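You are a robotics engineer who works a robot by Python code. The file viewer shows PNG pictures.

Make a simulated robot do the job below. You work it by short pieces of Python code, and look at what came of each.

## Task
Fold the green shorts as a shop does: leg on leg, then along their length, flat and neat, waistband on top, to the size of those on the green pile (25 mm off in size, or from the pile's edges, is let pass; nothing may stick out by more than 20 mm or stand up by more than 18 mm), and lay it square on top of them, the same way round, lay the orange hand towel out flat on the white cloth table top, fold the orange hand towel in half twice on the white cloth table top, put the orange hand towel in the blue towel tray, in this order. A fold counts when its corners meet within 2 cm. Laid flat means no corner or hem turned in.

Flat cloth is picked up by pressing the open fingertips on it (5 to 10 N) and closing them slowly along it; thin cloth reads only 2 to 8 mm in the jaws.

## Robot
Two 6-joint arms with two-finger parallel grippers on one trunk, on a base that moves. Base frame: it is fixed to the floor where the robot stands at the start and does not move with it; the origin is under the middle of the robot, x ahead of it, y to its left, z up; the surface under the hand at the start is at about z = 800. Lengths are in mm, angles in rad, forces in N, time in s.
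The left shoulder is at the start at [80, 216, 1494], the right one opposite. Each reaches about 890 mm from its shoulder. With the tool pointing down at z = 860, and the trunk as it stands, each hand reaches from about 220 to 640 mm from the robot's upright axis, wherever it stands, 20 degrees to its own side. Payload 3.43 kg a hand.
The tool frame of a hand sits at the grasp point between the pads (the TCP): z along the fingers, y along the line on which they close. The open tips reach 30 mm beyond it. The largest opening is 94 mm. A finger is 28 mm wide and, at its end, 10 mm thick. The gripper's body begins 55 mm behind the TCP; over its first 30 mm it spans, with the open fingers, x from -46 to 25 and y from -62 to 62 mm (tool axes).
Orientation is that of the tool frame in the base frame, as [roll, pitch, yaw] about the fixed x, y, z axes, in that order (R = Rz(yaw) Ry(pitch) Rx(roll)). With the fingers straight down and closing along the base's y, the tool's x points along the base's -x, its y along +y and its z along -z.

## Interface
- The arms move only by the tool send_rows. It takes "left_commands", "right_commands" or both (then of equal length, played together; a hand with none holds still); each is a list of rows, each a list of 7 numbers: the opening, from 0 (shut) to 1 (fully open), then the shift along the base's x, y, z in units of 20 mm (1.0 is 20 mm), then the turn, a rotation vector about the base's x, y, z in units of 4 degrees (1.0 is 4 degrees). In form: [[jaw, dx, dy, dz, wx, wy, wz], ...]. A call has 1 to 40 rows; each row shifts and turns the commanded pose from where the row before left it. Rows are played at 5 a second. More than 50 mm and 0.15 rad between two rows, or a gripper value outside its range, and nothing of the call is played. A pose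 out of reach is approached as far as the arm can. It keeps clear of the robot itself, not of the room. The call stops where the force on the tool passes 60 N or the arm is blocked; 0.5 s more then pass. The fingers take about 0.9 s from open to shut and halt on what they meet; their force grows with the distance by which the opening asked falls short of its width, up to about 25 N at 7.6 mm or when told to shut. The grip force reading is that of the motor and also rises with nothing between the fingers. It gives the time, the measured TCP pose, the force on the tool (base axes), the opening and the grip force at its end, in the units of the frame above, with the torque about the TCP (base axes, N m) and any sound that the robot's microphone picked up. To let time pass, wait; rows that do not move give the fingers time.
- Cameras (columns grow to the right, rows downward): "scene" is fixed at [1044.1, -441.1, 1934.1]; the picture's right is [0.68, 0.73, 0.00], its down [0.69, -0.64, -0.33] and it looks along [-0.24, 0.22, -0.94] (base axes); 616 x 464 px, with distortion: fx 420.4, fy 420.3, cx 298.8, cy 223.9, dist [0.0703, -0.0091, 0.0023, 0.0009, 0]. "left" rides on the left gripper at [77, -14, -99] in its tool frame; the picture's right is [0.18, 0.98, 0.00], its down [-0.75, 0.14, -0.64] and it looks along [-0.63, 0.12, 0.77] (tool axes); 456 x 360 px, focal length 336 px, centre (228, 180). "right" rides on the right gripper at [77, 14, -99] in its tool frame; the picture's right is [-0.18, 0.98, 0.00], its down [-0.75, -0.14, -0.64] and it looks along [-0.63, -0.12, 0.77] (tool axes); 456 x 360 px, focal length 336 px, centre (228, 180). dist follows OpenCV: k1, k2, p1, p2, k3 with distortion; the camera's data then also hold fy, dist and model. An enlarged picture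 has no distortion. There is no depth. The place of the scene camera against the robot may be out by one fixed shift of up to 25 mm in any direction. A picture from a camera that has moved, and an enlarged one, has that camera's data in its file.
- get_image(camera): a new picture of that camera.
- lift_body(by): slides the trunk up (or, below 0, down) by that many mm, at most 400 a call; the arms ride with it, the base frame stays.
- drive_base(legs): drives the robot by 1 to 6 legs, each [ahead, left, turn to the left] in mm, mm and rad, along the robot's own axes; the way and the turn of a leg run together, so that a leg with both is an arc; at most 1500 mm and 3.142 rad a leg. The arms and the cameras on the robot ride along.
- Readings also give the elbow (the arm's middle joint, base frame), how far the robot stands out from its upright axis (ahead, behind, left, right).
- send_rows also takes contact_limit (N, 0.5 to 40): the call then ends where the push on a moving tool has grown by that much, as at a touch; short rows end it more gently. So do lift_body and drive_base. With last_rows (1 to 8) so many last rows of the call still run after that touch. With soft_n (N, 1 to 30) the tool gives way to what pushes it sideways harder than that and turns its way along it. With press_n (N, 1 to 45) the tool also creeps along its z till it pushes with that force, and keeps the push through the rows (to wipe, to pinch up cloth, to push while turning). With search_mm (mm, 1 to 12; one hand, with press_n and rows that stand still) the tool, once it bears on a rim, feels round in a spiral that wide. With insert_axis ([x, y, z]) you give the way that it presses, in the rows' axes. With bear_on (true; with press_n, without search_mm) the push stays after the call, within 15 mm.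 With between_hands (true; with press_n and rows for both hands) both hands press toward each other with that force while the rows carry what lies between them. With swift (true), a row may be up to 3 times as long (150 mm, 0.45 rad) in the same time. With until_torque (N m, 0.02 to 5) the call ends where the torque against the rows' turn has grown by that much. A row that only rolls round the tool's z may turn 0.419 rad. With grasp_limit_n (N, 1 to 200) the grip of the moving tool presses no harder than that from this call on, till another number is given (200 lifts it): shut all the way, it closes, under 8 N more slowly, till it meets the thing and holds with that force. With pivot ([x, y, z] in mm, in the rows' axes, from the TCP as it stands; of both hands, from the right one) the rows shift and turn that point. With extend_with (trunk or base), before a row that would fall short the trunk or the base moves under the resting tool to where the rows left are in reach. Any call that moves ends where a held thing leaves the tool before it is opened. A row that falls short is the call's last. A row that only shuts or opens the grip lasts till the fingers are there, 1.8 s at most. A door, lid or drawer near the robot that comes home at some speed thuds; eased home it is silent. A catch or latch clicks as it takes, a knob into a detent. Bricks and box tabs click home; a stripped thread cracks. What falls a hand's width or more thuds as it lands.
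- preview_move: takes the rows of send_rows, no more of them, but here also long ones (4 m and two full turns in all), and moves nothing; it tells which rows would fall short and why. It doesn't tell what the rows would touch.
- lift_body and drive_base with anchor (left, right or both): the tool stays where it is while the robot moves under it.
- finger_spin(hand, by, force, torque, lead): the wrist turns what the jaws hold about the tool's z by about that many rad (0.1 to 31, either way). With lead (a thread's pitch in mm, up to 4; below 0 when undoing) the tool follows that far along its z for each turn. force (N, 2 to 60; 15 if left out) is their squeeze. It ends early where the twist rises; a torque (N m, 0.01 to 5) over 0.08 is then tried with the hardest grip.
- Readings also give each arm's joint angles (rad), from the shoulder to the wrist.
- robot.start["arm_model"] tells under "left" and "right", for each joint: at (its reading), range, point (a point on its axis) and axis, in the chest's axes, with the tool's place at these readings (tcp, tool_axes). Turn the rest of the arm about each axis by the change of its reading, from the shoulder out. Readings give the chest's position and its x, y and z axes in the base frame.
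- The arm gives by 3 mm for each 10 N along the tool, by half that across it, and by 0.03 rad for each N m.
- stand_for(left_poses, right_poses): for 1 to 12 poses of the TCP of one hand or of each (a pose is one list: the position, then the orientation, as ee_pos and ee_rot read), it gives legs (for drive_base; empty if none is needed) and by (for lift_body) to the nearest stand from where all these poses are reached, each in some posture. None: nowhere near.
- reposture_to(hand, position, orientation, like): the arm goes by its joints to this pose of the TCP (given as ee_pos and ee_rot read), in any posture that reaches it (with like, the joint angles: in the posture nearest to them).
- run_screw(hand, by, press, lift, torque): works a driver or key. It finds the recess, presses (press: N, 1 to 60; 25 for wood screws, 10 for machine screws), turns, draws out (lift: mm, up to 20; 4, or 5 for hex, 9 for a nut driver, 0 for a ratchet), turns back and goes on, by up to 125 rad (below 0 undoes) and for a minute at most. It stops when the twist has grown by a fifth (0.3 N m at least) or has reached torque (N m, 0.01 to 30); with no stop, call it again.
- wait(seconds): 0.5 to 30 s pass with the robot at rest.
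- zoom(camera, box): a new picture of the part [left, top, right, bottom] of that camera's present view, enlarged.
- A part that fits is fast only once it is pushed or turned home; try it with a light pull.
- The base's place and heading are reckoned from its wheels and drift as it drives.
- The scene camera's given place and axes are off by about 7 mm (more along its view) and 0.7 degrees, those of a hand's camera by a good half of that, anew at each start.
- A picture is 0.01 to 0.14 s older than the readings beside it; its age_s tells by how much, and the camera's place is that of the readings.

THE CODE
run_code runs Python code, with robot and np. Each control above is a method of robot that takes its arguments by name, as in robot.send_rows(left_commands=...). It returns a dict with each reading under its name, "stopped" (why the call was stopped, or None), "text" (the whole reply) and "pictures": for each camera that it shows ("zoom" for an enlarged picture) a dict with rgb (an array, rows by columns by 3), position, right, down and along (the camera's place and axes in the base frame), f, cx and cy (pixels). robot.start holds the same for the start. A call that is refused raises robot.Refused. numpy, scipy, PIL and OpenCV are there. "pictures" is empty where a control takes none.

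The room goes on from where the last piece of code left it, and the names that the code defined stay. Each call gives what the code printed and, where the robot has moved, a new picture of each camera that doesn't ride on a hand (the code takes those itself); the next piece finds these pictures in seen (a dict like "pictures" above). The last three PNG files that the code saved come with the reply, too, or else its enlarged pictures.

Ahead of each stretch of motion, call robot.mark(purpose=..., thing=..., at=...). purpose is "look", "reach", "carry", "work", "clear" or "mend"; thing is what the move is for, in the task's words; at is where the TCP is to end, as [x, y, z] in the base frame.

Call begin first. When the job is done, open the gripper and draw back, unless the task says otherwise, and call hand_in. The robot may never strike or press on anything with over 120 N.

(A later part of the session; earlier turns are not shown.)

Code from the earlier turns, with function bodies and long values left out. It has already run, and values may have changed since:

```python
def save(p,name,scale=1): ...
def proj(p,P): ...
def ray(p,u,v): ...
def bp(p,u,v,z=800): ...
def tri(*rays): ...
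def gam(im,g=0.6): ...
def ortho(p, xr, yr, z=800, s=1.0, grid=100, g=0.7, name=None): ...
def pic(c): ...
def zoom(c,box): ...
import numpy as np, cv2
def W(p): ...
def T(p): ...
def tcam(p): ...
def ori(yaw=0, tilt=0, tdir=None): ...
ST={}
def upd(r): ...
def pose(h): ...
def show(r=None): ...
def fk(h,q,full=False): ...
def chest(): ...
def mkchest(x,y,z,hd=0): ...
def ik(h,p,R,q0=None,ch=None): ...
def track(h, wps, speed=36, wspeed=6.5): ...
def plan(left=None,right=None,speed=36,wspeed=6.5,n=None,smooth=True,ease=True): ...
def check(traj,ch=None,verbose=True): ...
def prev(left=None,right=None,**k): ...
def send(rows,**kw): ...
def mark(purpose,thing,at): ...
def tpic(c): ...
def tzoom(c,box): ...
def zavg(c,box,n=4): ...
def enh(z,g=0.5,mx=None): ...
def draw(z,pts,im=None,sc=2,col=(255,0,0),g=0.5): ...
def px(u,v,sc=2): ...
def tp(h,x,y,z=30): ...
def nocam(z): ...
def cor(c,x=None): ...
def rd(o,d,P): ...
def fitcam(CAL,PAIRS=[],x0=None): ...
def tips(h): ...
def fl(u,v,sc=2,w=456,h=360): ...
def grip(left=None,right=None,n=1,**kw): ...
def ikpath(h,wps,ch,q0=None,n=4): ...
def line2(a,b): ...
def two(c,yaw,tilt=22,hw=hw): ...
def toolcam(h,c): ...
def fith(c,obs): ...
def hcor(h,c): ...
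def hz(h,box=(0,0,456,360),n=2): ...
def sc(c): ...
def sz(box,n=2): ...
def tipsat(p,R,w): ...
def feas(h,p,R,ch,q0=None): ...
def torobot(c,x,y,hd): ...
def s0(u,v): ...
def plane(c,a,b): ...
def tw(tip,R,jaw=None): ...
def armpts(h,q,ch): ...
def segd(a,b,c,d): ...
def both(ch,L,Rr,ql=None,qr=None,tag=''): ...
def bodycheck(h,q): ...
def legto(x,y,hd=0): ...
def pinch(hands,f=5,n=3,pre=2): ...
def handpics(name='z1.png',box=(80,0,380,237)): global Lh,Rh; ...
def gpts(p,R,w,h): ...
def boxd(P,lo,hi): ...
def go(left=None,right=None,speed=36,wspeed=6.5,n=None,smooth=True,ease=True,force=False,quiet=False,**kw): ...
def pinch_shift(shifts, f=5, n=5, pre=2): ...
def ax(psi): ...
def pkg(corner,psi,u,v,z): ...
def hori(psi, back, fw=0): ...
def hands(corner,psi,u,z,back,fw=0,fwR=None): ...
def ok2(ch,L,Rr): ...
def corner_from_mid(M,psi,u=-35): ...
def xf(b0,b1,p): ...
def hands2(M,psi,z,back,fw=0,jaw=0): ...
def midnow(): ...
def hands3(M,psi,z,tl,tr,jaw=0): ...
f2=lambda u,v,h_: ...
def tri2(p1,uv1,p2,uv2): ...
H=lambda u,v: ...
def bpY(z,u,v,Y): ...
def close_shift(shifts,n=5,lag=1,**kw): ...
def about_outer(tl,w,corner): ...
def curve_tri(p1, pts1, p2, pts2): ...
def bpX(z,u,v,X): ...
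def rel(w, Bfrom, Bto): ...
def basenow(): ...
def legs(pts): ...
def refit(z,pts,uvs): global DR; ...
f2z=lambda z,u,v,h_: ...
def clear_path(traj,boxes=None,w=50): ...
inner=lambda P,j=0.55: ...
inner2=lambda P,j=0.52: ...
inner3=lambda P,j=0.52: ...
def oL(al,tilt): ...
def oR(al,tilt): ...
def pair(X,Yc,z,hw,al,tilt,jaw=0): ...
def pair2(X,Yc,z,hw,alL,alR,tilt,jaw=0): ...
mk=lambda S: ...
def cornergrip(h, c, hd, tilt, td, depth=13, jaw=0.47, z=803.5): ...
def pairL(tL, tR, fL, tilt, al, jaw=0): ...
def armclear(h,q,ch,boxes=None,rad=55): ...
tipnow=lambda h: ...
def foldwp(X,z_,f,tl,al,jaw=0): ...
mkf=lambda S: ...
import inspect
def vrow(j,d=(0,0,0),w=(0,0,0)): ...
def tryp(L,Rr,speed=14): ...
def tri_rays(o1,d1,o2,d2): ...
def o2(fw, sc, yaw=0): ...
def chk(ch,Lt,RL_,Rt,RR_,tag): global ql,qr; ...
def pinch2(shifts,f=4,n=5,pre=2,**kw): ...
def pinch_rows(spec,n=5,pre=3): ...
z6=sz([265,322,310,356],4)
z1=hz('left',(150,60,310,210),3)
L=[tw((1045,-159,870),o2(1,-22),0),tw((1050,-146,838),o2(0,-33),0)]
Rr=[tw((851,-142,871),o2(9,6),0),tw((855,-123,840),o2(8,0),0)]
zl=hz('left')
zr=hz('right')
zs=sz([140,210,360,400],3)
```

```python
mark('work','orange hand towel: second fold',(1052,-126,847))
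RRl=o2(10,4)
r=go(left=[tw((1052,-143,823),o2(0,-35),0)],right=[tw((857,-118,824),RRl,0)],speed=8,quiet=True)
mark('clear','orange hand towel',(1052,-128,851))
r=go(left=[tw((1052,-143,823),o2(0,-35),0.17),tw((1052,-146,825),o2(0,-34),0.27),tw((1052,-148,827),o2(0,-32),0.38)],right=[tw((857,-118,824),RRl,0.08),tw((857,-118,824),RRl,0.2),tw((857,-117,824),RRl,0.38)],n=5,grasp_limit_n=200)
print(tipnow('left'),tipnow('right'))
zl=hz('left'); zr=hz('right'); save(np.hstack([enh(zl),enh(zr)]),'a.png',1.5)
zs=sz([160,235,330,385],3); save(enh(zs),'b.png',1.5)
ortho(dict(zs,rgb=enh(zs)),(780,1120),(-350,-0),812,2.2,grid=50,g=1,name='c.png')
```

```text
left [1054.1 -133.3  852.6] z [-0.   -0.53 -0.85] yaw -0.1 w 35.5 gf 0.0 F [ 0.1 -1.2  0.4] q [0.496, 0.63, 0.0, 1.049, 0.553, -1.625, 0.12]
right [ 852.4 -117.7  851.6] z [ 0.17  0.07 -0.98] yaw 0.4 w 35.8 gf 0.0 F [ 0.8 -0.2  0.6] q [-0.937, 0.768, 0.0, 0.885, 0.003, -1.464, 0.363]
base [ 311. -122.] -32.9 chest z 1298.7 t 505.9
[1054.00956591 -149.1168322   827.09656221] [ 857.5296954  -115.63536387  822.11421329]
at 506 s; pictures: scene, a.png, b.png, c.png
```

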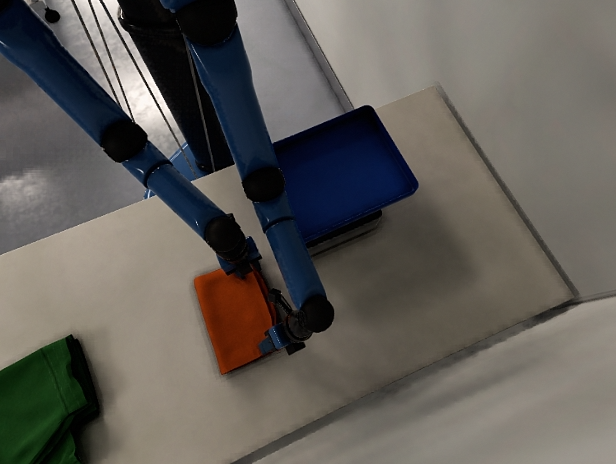

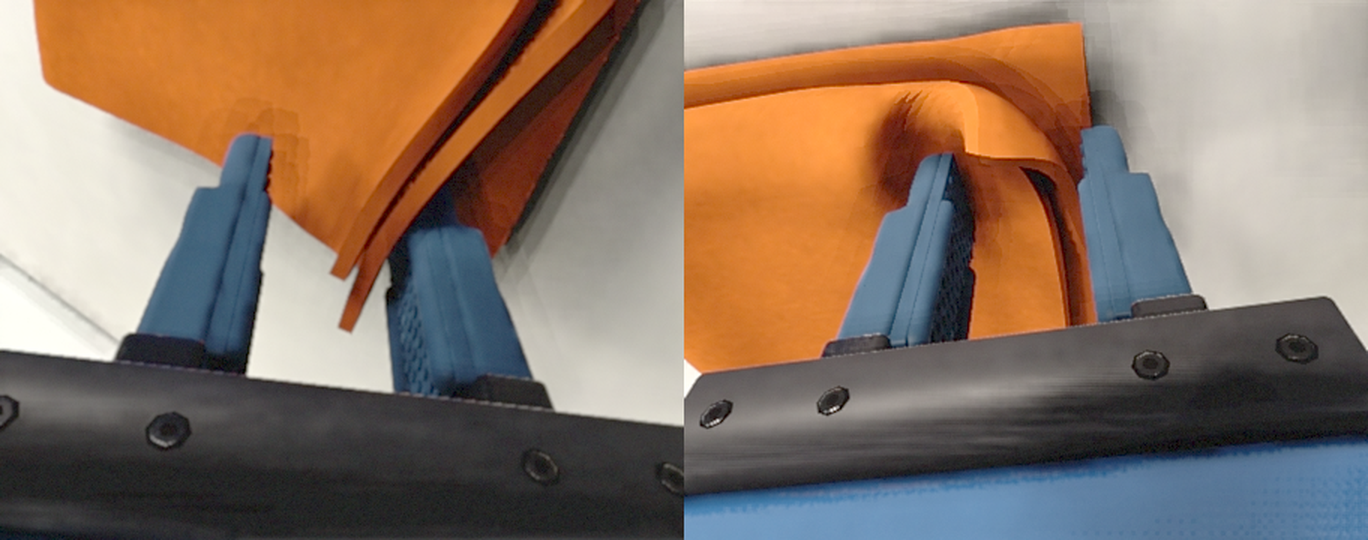

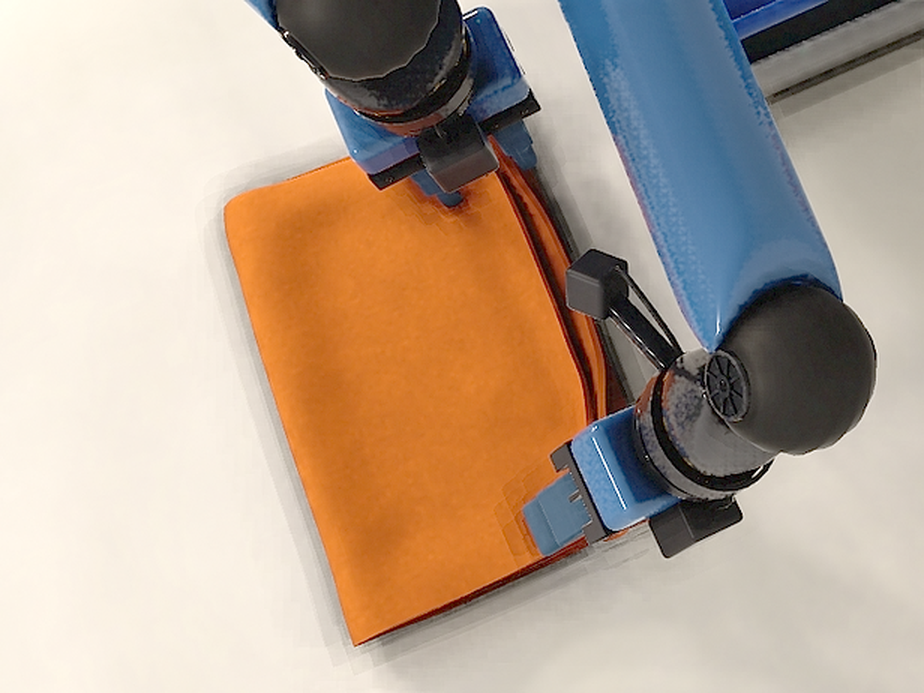

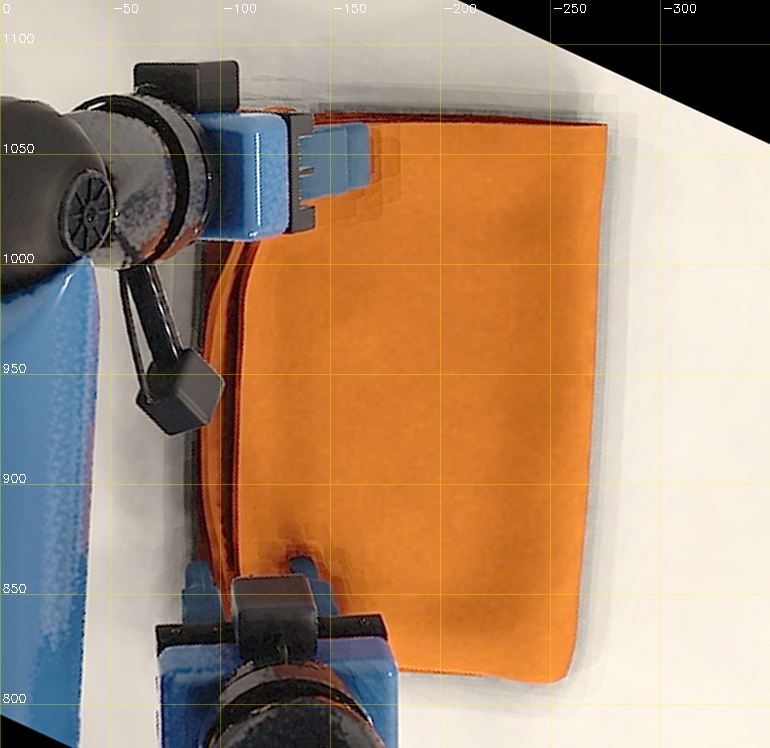

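```python
mark('work','orange hand towel: smooth the hem outward',(1054,-102,858))
L=[tw((1054,-131,827),o2(0,-28),0.38),tw((1054,-112,828),o2(0,-15),0.38),tw((1054,-103,828),o2(0,-3),0.38)]
Rr=[tw((856,-110,824),o2(10,6),0.38),tw((853,-102,825),o2(10,8),0.38),tw((850,-96,827),o2(10,10),0.38)]
ql,qr=np.array(ST['left_joint angles']),np.array(ST['right_joint angles'])
chk(chest(),(1054,-103,828),o2(0,-3),(850,-96,827),o2(10,10),'end')
r=go(left=L,right=Rr,speed=9,wspeed=5)
print(tipnow('left'),tipnow('right'))
zl=hz('left'); zr=hz('right'); save(np.hstack([enh(zl),enh(zr)]),'a.png',1.5)
zs=sz([160,235,330,385],3); save(enh(zs),'b.png',1.5)
```

```text
end L 0 [ 0.38  0.67  1.1   0.05 -1.76  0.2 ] R 0 [-0.93  0.73  0.97  0.1  -1.47  0.36] gap 88 elbow z 1037 1053
     clear 49 112 hands 110 27 camL in R [-148.    7.  -77.]
left [1052.8 -100.6  856.4] z [-0.   -0.06 -1.  ] yaw 0.2 w 35.9 gf 0.0 F [ 0.6  0.2 -0.6] q [0.384, 0.663, 0.0, 1.103, 0.061, -1.756, 0.202]
right [ 845.9 -101.1  857.1] z [ 0.18  0.17 -0.97] yaw 1.0 w 35.8 gf 0.1 F [-0.3 -0.2 -0.1] q [-0.935, 0.733, 0.0, 0.956, 0.094, -1.463, 0.361]
base [ 311. -122.] -32.9 chest z 1298.7 t 507.9
[1052.73491424 -102.4725552   826.45690181] [851.18661508 -96.06995635 828.01287159]
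at 508 s; pictures: scene, a.png, b.png
```

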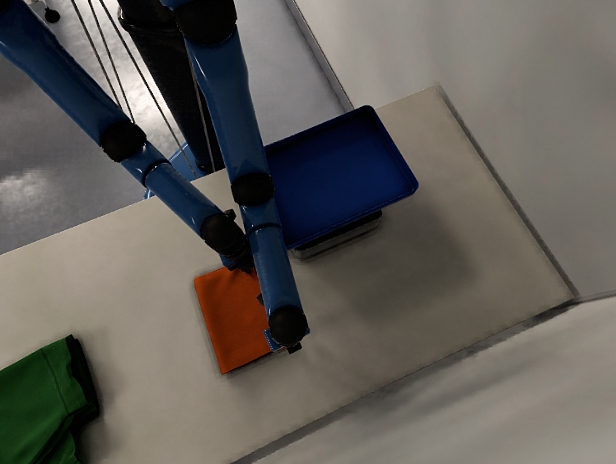

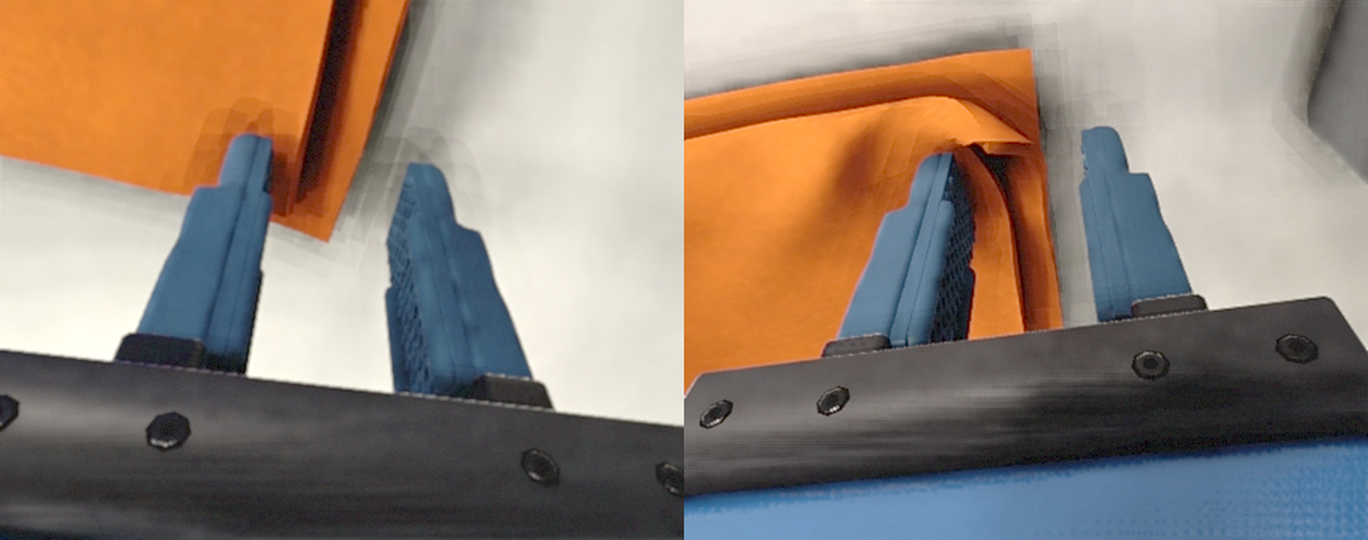

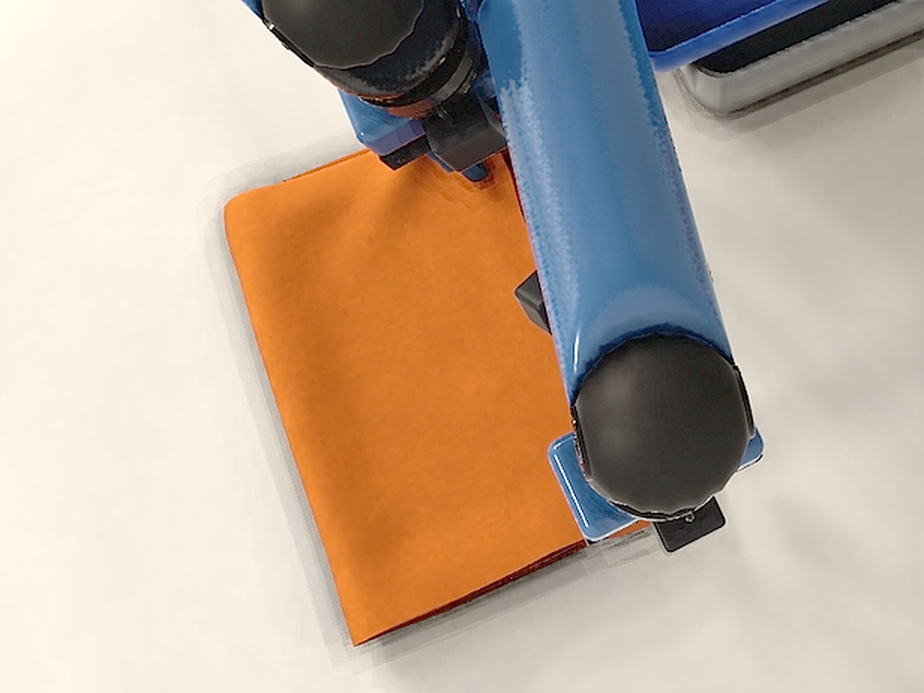

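```python
z1=hz('left',(140,20,320,190),3); save(enh(z1),'a.png',2)
z2=hz('right',(110,10,290,170),3); save(enh(z2),'b.png',2)
for h in (815,820,825): print(h,'BR',bp(zl,288/1.5,216/1.5,h).round(1),'TR',bp(zl,328/1.5,241/1.5,h).round(1),'outer edge',bp(zl,332/1.5,3/1.5,h).round(1),'inner edge',bp(zl,405/1.5,3/1.5,h).round(1))
for h in (808,820,830): print(h,'near lower',bp(zr,(1030-684)/1.5,50/1.5,h).round(1),'near upper',bp(zr,(1030-684)/1.5,147/1.5,h).round(1),bp(zr,(950-684)/1.5,97/1.5,h).round(1))
z6=sz([265,322,310,356],4); save(enh(z6),'c.png',1.5)
print(zl['position'],zr['position'])
```

```text
815 BR [1070.6 -112.3  815. ] TR [1077.3  -98.2  815. ] outer edge [1007.8 -109.3  815. ] inner edge [1004.3  -92.3  815. ]
820 BR [1067.2 -112.   820. ] TR [1073.6  -98.4  820. ] outer edge [1006.8 -109.1  820. ] inner edge [1003.4  -92.7  820. ]
825 BR [1063.7 -111.7  825. ] TR [1069.9  -98.7  825. ] outer edge [1005.7 -108.9  825. ] inner edge [1002.5  -93.2  825. ]
808 near lower [822.1 -85.6 808. ] near upper [853.9 -90.8 808. ] [ 829.7 -111.1  808. ]
820 near lower [816.1 -87.2 820. ] near upper [845.1 -91.9 820. ] [ 823.  -110.4  820. ]
830 near lower [811.1 -88.5 830. ] near upper [837.8 -92.8 830. ] [ 817.5 -109.8  830. ]
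[ 979.48370175 -104.19250736  948.37332416] [ 753.481643   -103.31181294  945.35346827]
at 508 s; pictures: a.png, b.png, c.png
```

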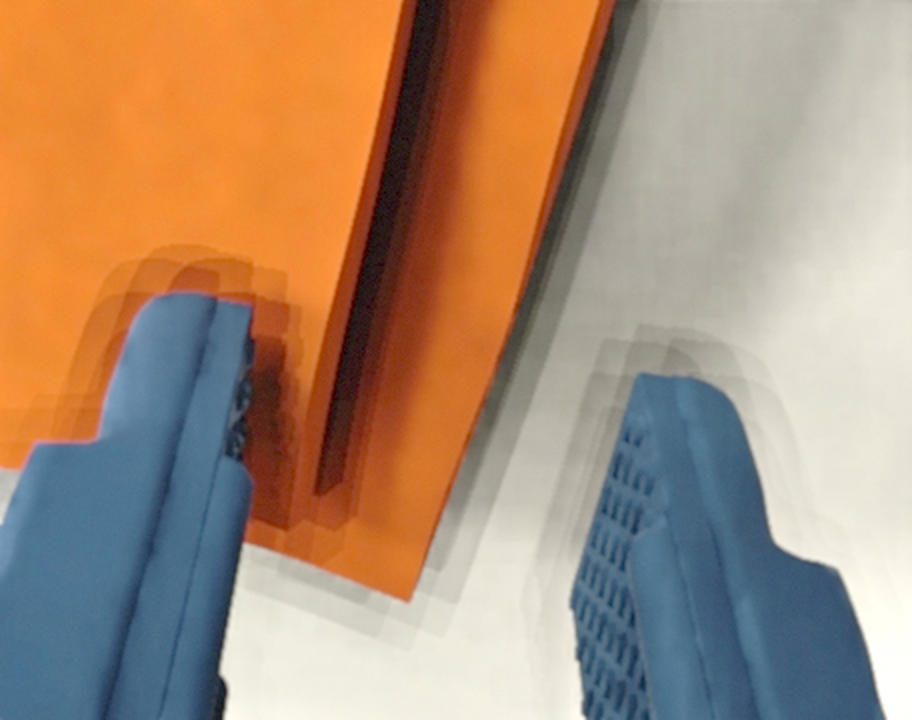

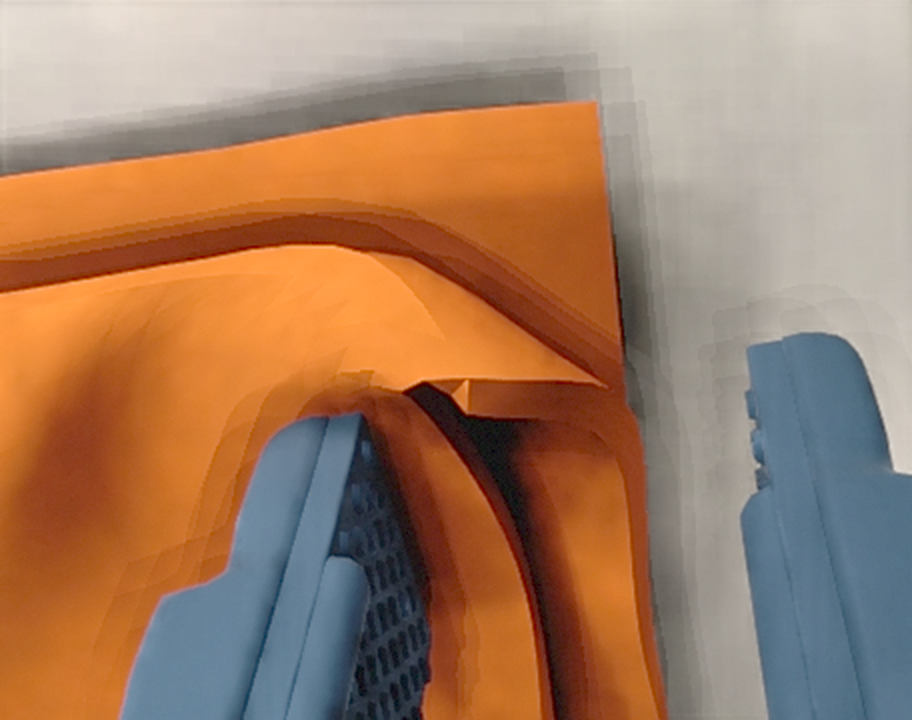

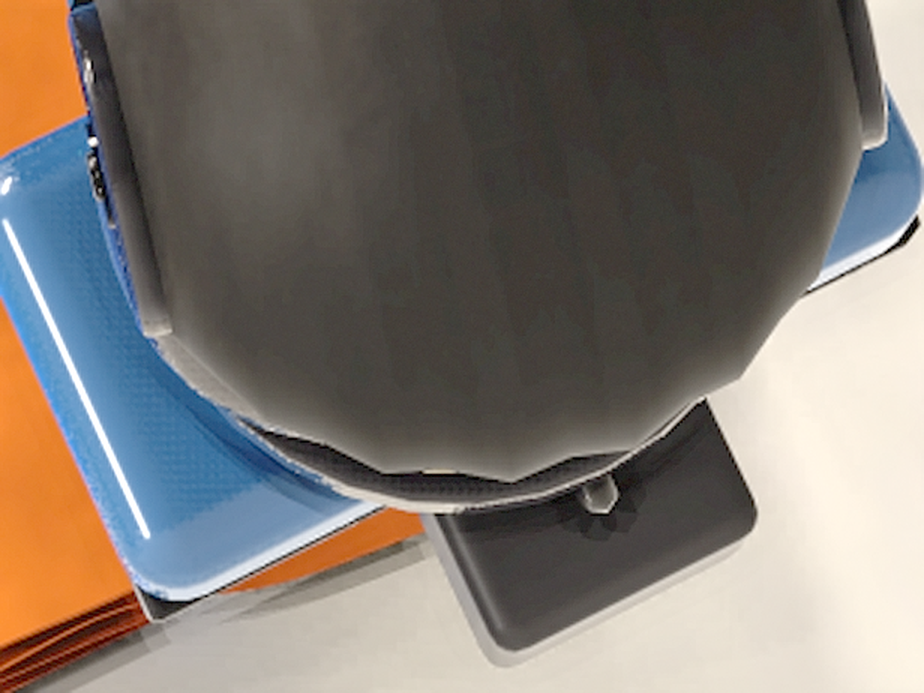

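```python
mark('work','orange hand towel: smooth the near corner',(820,-104,853))
RRs=o2(9,8)
L=[tw((1053,-102,821),o2(0,-2),0.38),tw((1053,-102,818),o2(0,-2),0.38),tw((1053,-102,818),o2(0,-2),0.38)]
Rr=[tw((852,-100,842),RRs,0.36),tw((851,-108,844),RRs,0.15),tw((849,-110,840),RRs,0.05)]
r=go(left=L,right=Rr,n=5,quiet=True); show(r)
z2=hz('right',(110,10,290,170),2); save(enh(z2),'a.png',2)
r=go(right=[tw((845,-109,829),RRs,0.05),tw((836,-106,824),RRs,0.05),tw((828,-103,821.5),RRs,0.05)],speed=6)
print(tipnow('left'),tipnow('right'))
z2=hz('right',(110,10,330,190),2); save(enh(z2),'b.png',2)
z1=hz('left',(140,20,320,190),3); save(enh(z1),'c.png',2)
```

```text
left [1053.8 -101.5  849.8] z [ 0.   -0.03 -1.  ] yaw 0.2 w 35.7 gf 0.2 F [0.2 1.  0.6] q [0.374, 0.665, 0.0, 1.077, 0.033, -1.733, 0.206]
right [ 844.5 -113.   867.2] z [ 0.15  0.14 -0.98] yaw 0.8 w 5.4 gf 0.1 F [0.3 0.2 0.4] q [-0.922, 0.731, 0.0, 1.0, 0.084, -1.534, 0.351]
base [ 311. -122.] -32.9 chest z 1298.7 t 509.9
left [1053.8 -101.5  849.8] z [ 0.   -0.03 -1.  ] yaw 0.2 w 35.7 gf 0.0 F [0.1 0.8 0. ] q [0.374, 0.665, 0.0, 1.077, 0.033, -1.733, 0.206]
right [ 821.7 -108.   852. ] z [ 0.16  0.14 -0.98] yaw 0.3 w 4.2 gf 0.0 F [ 0.3  0.5 -0.3] q [-0.944, 0.658, 0.0, 1.082, 0.077, -1.538, 0.386]
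base [ 311. -122.] -32.9 chest z 1298.7 t 512.0
[1053.89934965 -102.54632553  819.81706033] [ 826.43053683 -103.76527422  822.68284169]
at 512 s; pictures: scene, a.png, b.png, c.png
```

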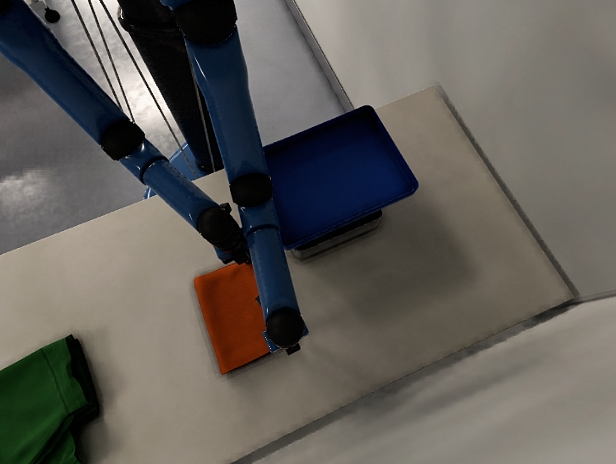

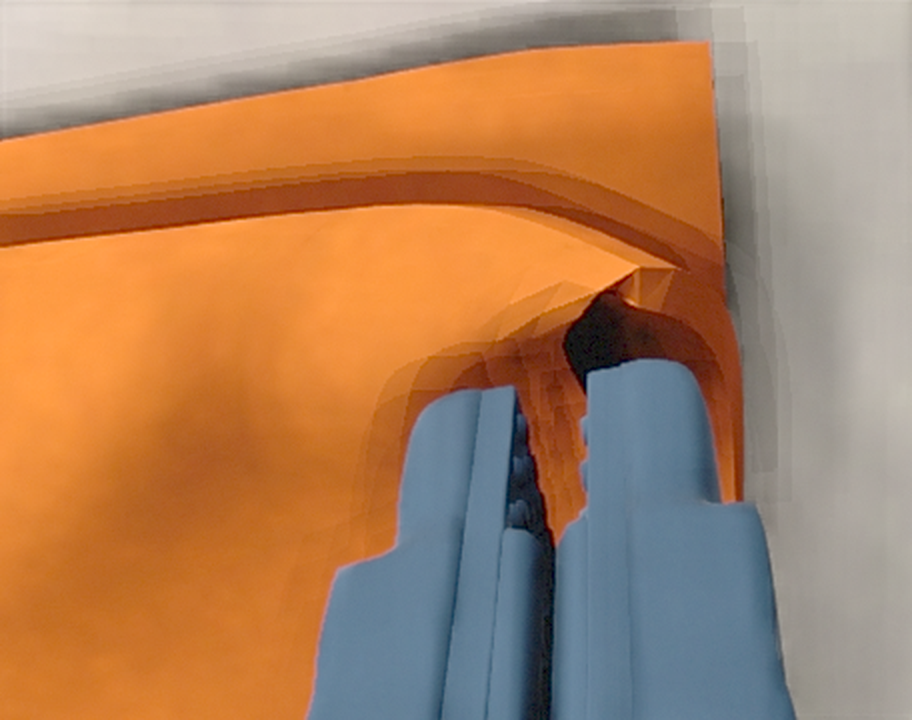

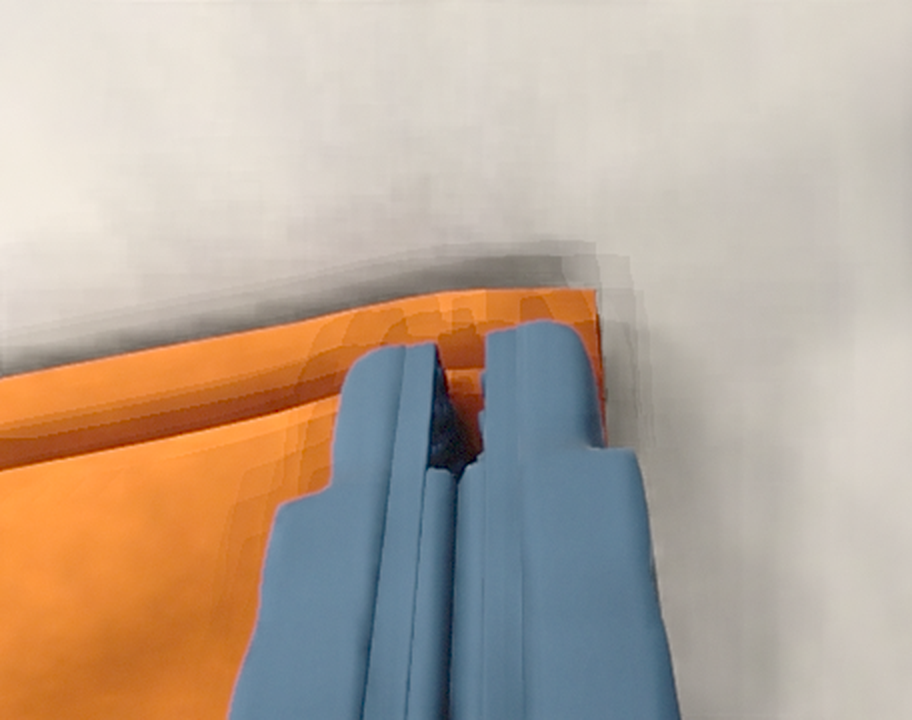

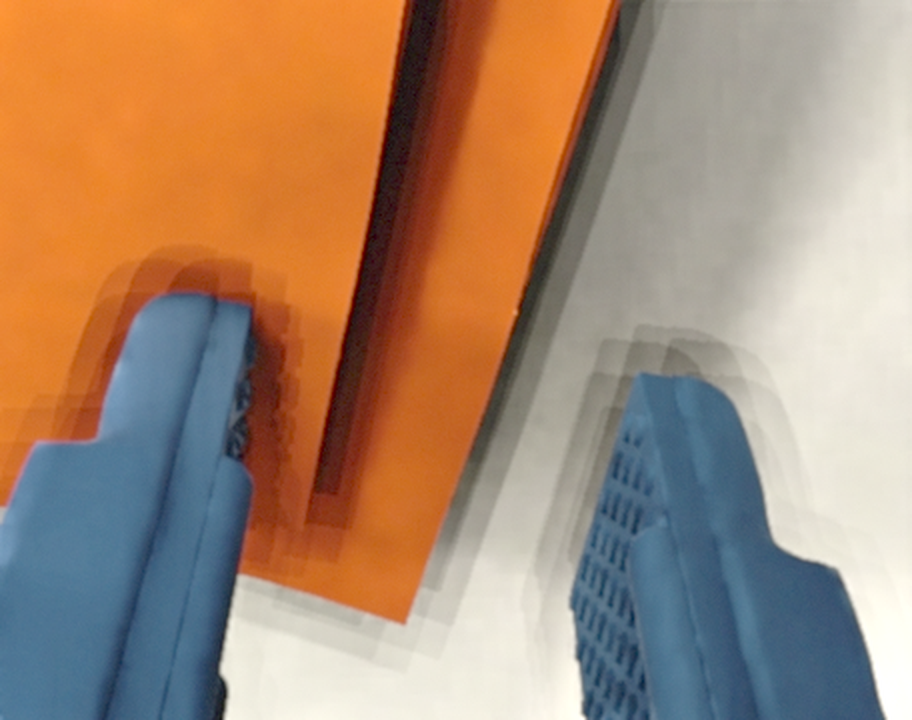

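```python
for (u,v) in ((0,468),(335,398),(460,370)): print('upper near edge',[bp(z2,u/2,v/2,h).round(1) for h in (812,818)])
for (u,v) in ((0,378),(440,293),(595,290)): print('lower near edge',[bp(z2,u/2,v/2,h).round(1) for h in (803,808)])
print('BR',[bp(z1,305/2,528/2,h).round(1) for h in (818,821)],'TR',[bp(z1,405/2,624/2,h).round(1) for h in (813,817)])
zs=sz([160,235,330,385],3)
ortho(dict(zs,rgb=enh(zs)),(780,1120),(-350,-0),812,2.2,grid=50,g=1,name='c.png')
```

```text
upper near edge [array([ 822.3, -157.5,  812. ]), array([ 818.2, -155.1,  818. ])]
upper near edge [array([ 824.5, -118.5,  812. ]), array([ 820.3, -118. ,  818. ])]
upper near edge [array([ 825. , -103.8,  812. ]), array([ 820.8, -103.9,  818. ])]
lower near edge [array([ 816.6, -155.5,  803. ]), array([ 813.6, -153.8,  808. ])]
lower near edge [array([ 820.3, -103.8,  803. ]), array([ 817.1, -103.9,  808. ])]
lower near edge [array([825.1, -85.7, 803. ]), array([821.8, -86.5, 808. ])]
BR [array([1063. , -110.5,  818. ]), array([1060.9, -110.4,  821. ])] TR [array([1077. ,  -97.9,  813. ]), array([1073.9,  -98.2,  817. ])]
at 512 s; pictures: c.png
```

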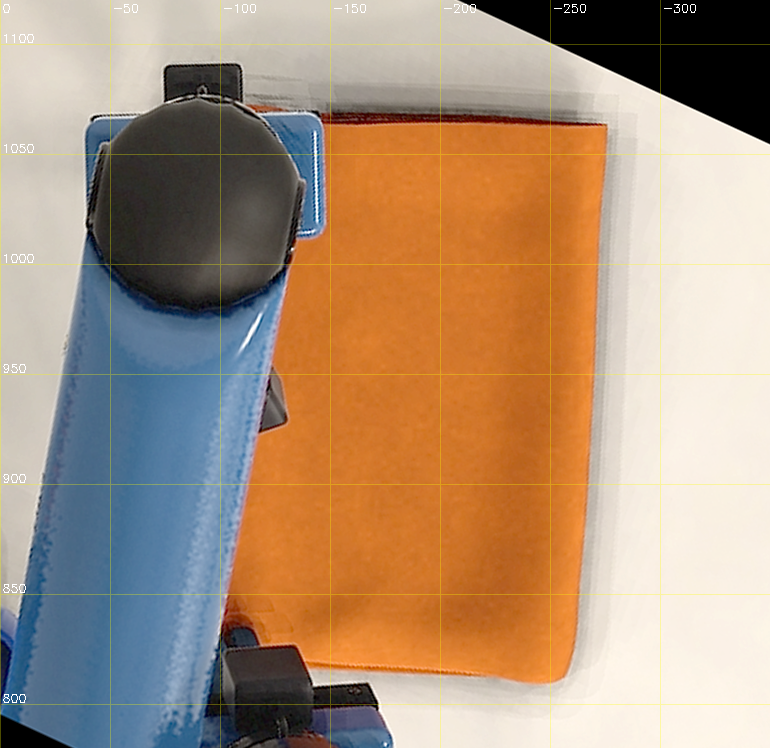

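```python
mark('mend','orange hand towel: outermost far corner',(1046,-114,858))
RLq=o2(0,-8); RRq=o2(9,13)
L=[tw((1053,-103,829),o2(0,-3),0.38),tw((1049,-112,832),o2(0,-6),0.35),tw((1046,-118,828),RLq,0.33)]
Rr=[tw((830,-103,836),o2(9,9),0.05),tw((843,-95,840),o2(9,12),0.08),tw((853,-90,832),RRq,0.10)]
ql,qr=np.array(ST['left_joint angles']),np.array(ST['right_joint angles'])
chk(chest(),(1046,-118,818),RLq,(853,-89,816),RRq,'pin')
r=go(left=L,right=Rr,speed=10)
print(tipnow('left'),tipnow('right'))
z2=hz('right',(110,10,330,190),3); save(enh(z2),'b.png',2)
z1=hz('left',(140,20,340,190),3); save(enh(z1),'a.png',2)
```

```text
pin L 0 [ 0.39  0.63  1.12  0.14 -1.73  0.21] R 0 [-0.92  0.75  0.88  0.16 -1.41  0.34] gap 94 elbow z 1028 1059
     clear 41 107 hands 107 25 camL in R [-135.    3.  -84.]
left [1043.2 -114.4  856.9] z [ 0.   -0.14 -0.99] yaw -0.3 w 31.6 gf 0.2 F [ 0.2 -0.3 -0.2] q [0.387, 0.628, 0.0, 1.161, 0.141, -1.758, 0.208]
right [849.5 -96.6 859.4] z [ 0.16  0.22 -0.96] yaw 1.1 w 8.0 gf 0.1 F [-0.2 -0.2  0.2] q [-0.922, 0.747, 0.0, 0.937, 0.154, -1.459, 0.347]
base [ 311. -122.] -32.9 chest z 1298.7 t 513.7
[1043.20424768 -118.62202228  827.19606576] [854.19031677 -90.04078822 830.50657739]
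at 514 s; pictures: scene, b.png, a.png
```

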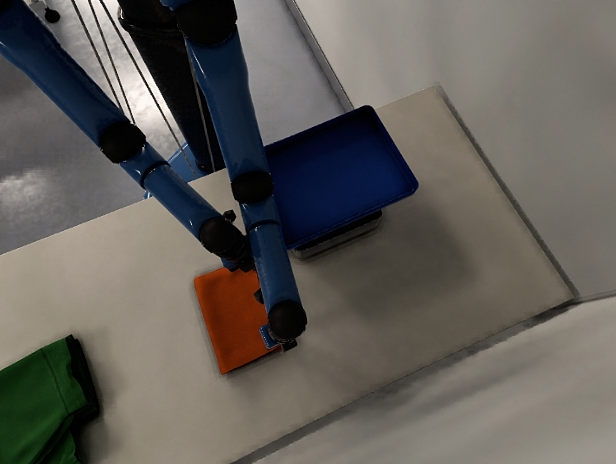

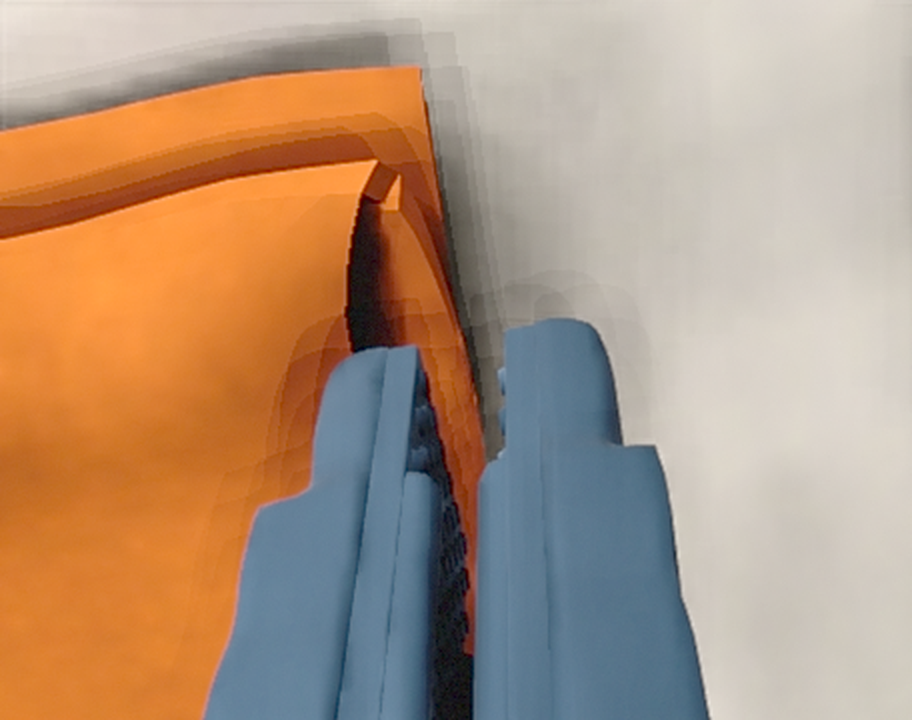

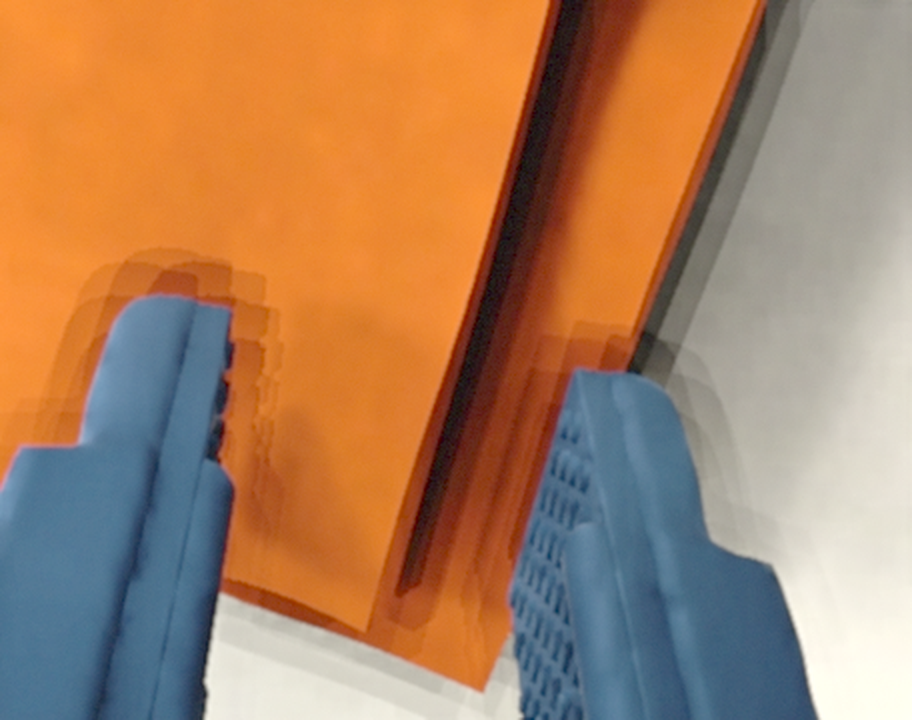

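```python
print('BR',[bp(z1,368/2,630/2,h).round(1) for h in (820,825,830)],'TR',[bp(z1,484/2,692/2,h).round(1) for h in (814,818,822)])
print('outer edge',[bp(z1,440/2,400/2,h).round(1) for h in (820,825)],'inner edge',[bp(z1,635/2,340/2,h).round(1) for h in (814,818)])
print('L outer finger face',bpX(z1,578/2,372/2,tipnow('left')[0]-14).round(1),'inner',bpX(z1,230/2,308/2,tipnow('left')[0]-14).round(1))
print('near lower',bp(z2,420/2,68/2,807).round(1),'upper',[bp(z2,378/2,160/2,h).round(1) for h in (816,822)])
print('R: outer edge',[bp(z2,348/2,320/2,h).round(1) for h in (820,826)],'inner edge',[bp(z2,478/2,420/2,h).round(1) for h in (812,816)])
print('R inner finger',bpX(z2,416/2,348/2,tipnow('right')[0]-14).round(1),bpX(z2,330/2,385/2,tipnow('right')[0]-14).round(1))
```

```text
BR [array([1068.3, -112.7,  820. ]), array([1064.4, -112.5,  825. ]), array([1060.5, -112.4,  830. ])] TR [array([1078.1,  -97.7,  814. ]), array([1074.8,  -98. ,  818. ]), array([1071.6,  -98.4,  822. ])]
outer edge [array([1038.1, -110.4,  820. ]), array([1035.4, -110.4,  825. ])] inner edge [array([1030.,  -93.,  814.]), array([1028.2,  -93.5,  818. ])]
L outer finger face [1029.2  -98.5  825.3] inner [1029.2 -130.6  828.8]
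near lower [821.3 -86.6 807. ] upper [array([825.3, -94.1, 816. ]), array([822.3, -94.5, 822. ])]
R: outer edge [array([ 840.1, -101.7,  820. ]), array([ 836.3, -101.9,  826. ])] inner edge [array([864.4, -89. , 812. ]), array([861.3, -89.5, 816. ])]
R inner finger [840.2 -95.8 828.6] [ 840.2 -105.7  830.6]
at 514 s; pictures: none, as the robot has not moved
```

```python
RLq=o2(0,-6); RRq=o2(10,14)
mark('mend','orange hand towel: outermost far corner',(1045,-118,847))
r=go(left=[tw((1045,-121,824),RLq,0.33),tw((1045,-121,820),RLq,0.33)],right=[tw((863,-86.5,828),RRq,0.10),tw((865,-86,820),RRq,0.10)],speed=8,quiet=True)
r=go(right=[tw((865,-86,812),RRq,0.10)],speed=2.5,smooth=False,ease=False,contact_limit=2.0,quiet=True)
r=go(left=[tw((1045,-121,815),RLq,0.33)],speed=2.5,smooth=False,ease=False,contact_limit=1.5,quiet=True)
show(r); print(tipnow('left'),tipnow('right'))
z2=hz('right',(110,10,330,190),3); save(enh(z2),'b.png',2)
z1=hz('left',(140,20,340,190),3); save(enh(z1),'a.png',2)
```

```text
STOPPED: stopped in row 3 (right hand): the force on the tool changed by as much as was asked; the commanded pose now lies on the row's line, as far along as the tool got
left [1045.7 -116.1  851.2] z [-0.01 -0.12 -0.99] yaw -0.2 w 30.7 gf 0.1 F [-0.4  0.6  0.4] q [0.377, 0.642, 0.0, 1.121, 0.122, -1.744, 0.213]
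right [859.7 -93.4 847.5] z [ 0.17  0.24 -0.96] yaw 1.4 w 7.9 gf 0.1 F [-0.7 -0.   2.5] q [-0.915, 0.789, 0.0, 0.815, 0.176, -1.363, 0.325]
base [ 311. -122.] -32.9 chest z 1298.7 t 516.9
left [1044.8 -116.1  850.2] z [-0.01 -0.12 -0.99] yaw -0.2 w 30.7 gf 0.0 F [ 0.3 -0.4 -0.4] q [0.377, 0.642, 0.0, 1.117, 0.122, -1.74, 0.213]
right [859.6 -93.4 847.6] z [ 0.17  0.24 -0.96] yaw 1.2 w 7.9 gf 0.0 F [-0.3  0.8  2.4] q [-0.915, 0.789, 0.0, 0.815, 0.176, -1.363, 0.325]
base [ 311. -122.] -32.9 chest z 1298.7 t 517.7
[1044.62140165 -119.75575311  820.42552437] [864.628061   -86.16551703 818.92432923]
at 518 s; pictures: scene, b.png, a.png
```

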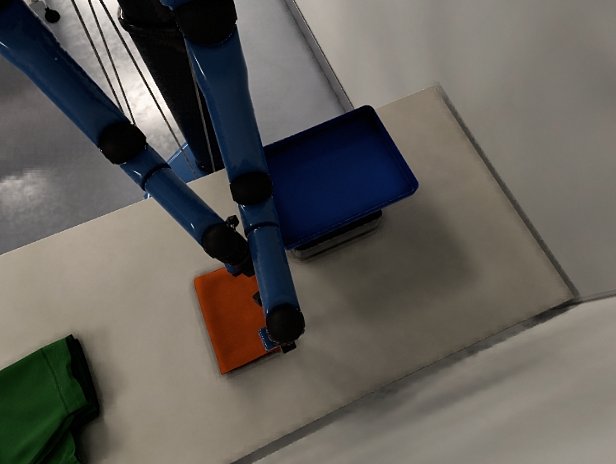

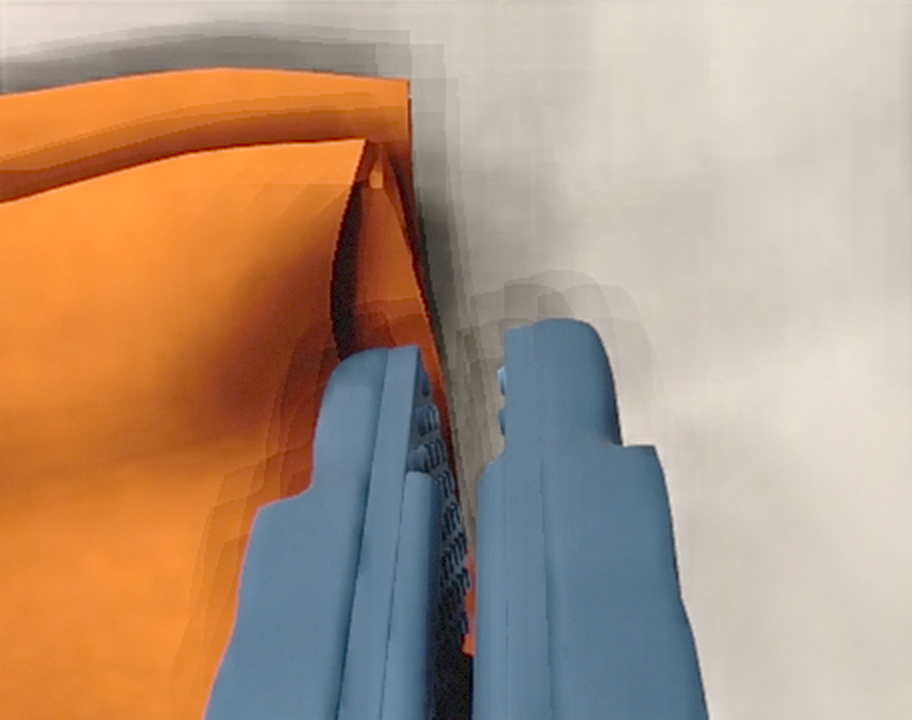

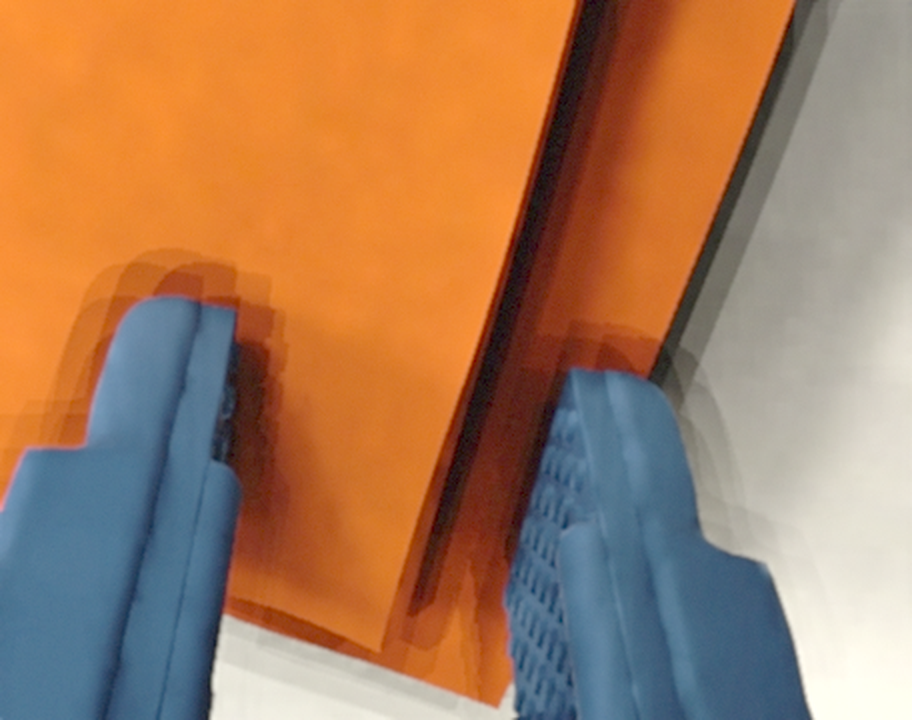

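```python
print(r['text'][:900]); print(r['stopped'])
rows,traj=plan([tw((1045,-121,815),RLq,0.33)],None,2.5,6.5,None,False,False); print(np.round(rows['left_commands'],3))
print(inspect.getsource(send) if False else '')
```

```text
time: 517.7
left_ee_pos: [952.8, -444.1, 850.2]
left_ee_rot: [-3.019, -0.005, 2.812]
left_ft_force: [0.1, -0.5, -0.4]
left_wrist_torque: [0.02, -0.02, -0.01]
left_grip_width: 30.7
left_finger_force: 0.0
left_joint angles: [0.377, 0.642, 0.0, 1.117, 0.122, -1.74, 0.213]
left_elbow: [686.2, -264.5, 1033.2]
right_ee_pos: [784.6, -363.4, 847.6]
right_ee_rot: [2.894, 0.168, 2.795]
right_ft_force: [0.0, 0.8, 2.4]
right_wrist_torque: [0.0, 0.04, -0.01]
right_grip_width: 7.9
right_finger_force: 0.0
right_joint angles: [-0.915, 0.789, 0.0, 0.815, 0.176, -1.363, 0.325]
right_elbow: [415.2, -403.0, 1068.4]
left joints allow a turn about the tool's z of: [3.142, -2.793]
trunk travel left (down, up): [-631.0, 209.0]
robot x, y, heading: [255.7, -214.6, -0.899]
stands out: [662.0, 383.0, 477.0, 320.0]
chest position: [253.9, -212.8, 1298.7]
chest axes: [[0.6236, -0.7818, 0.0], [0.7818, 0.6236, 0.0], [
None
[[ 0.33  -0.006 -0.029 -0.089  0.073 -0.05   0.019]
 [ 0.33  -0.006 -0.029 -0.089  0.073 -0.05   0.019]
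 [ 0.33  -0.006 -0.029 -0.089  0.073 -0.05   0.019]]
at 518 s; pictures: none, as the robot has not moved
```

```python
r=send({'left_commands':[vrow(0.33,(0,-0.3,-1.5))]*3},contact_limit=1.8); show(r); print(tipnow('left'))
z1=hz('left',(140,20,340,190),3); save(enh(z1),'a.png',2)
```

```text
left [1046.  -114.8  848.6] z [-0.01 -0.12 -0.99] yaw -0.2 w 30.7 gf 0.1 F [-0.2 -1.2  0.2] q [0.377, 0.642, 0.0, 1.114, 0.122, -1.737, 0.211]
right [859.6 -93.4 847.6] z [ 0.17  0.24 -0.96] yaw 1.3 w 7.9 gf 0.0 F [-0.5 -0.3  2.1] q [-0.915, 0.789, 0.0, 0.815, 0.176, -1.363, 0.325]
base [ 311. -122.] -32.9 chest z 1298.7 t 518.6
[1045.88155616 -118.48610331  818.82552437]
at 519 s; pictures: scene, a.png
```

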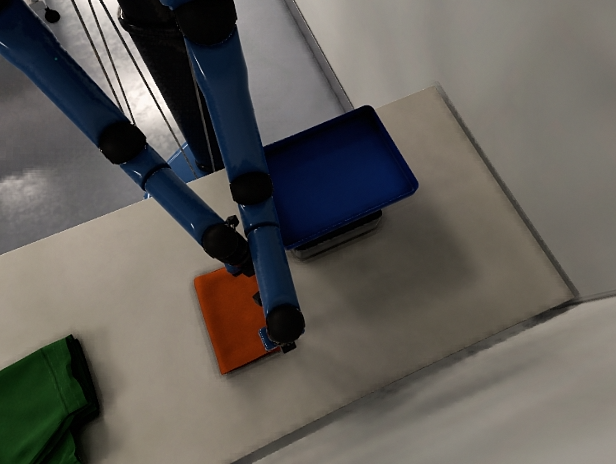

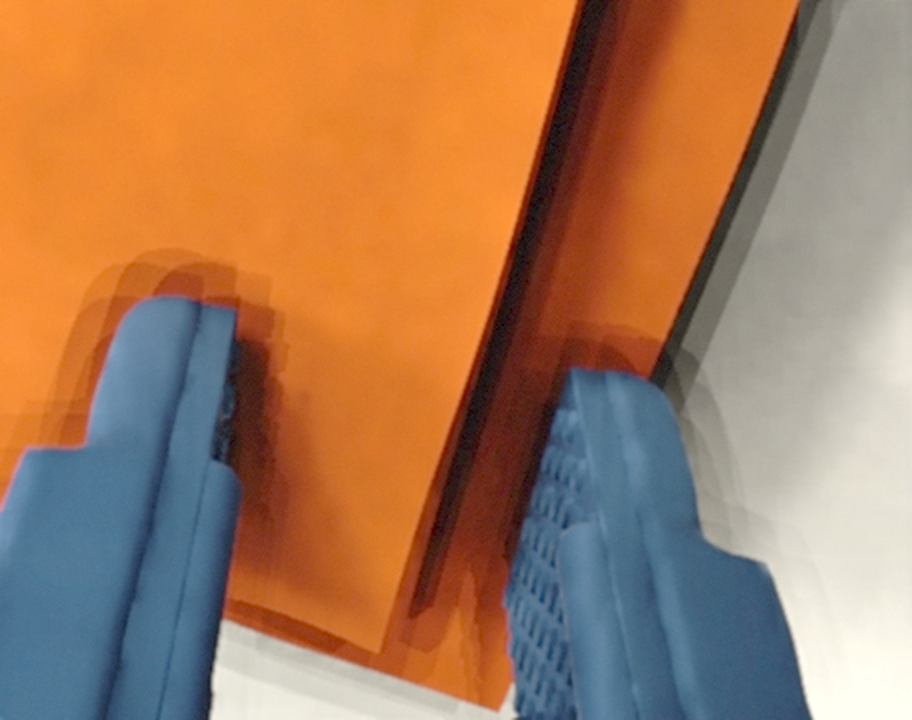

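```python
print(r['text'][-500:])
ch=chest(); ql,qr=np.array(ST['left_joint angles']),np.array(ST['right_joint angles'])
both(ch,pose('left'),pose('right'),ql,qr,'now')
print(armpts('left',ql,ch).round()); print(armpts('right',qr,ch).round()); print(armclear('left',ql,ch))
for z in (827,821,815,809):
    e,q=feas('left',*tw((1045,-120,z),RLq)[:2],ch,ql); print(z,q.round(3))
zs=sz([190,170,330,375],3); save(enh(zs),'a.png',1.6)
zr=hz('right'); zl=hz('left'); save(np.hstack([enh(zl),enh(zr)]),'b.png',1.5)
```

```text
right_wrist_torque: [0.0, 0.05, 0.0]
right_grip_width: 7.9
right_finger_force: 0.0
right_joint angles: [-0.915, 0.789, 0.0, 0.815, 0.176, -1.363, 0.325]
right_elbow: [415.2, -403.0, 1068.4]
left joints allow a turn about the tool's z of: [0.0, -2.793]
trunk travel left (down, up): [-631.0, 209.0]
robot x, y, heading: [255.7, -214.6, -0.899]
stands out: [662.0, 383.0, 477.0, 320.0]
chest position: [253.9, -212.8, 1298.7]
chest axes: [[0.6236, -0.7818, 0.0], [0.7818, 0.6236, 0.0], [0.0, 0.0, 1.0]]
now L 0 [ 0.38  0.64  1.11  0.12 -1.74  0.21] R 0 [-0.91  0.79  0.82  0.18 -1.36  0.33] gap 90 elbow z 1030 1069
Traceback (most recent call last):
  File "code270", line 4, in <module>
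    print(armpts('left',ql,ch).round()); print(armpts('right',qr,ch).round()); print(armclear('left',ql,ch))
          ^^^^^^^^^^^^^^^^^^^^^^^^^^
AttributeError: 'list' object has no attribute 'round'. Did you mean: 'count'?
at 519 s; pictures: none, as the robot has not moved
```

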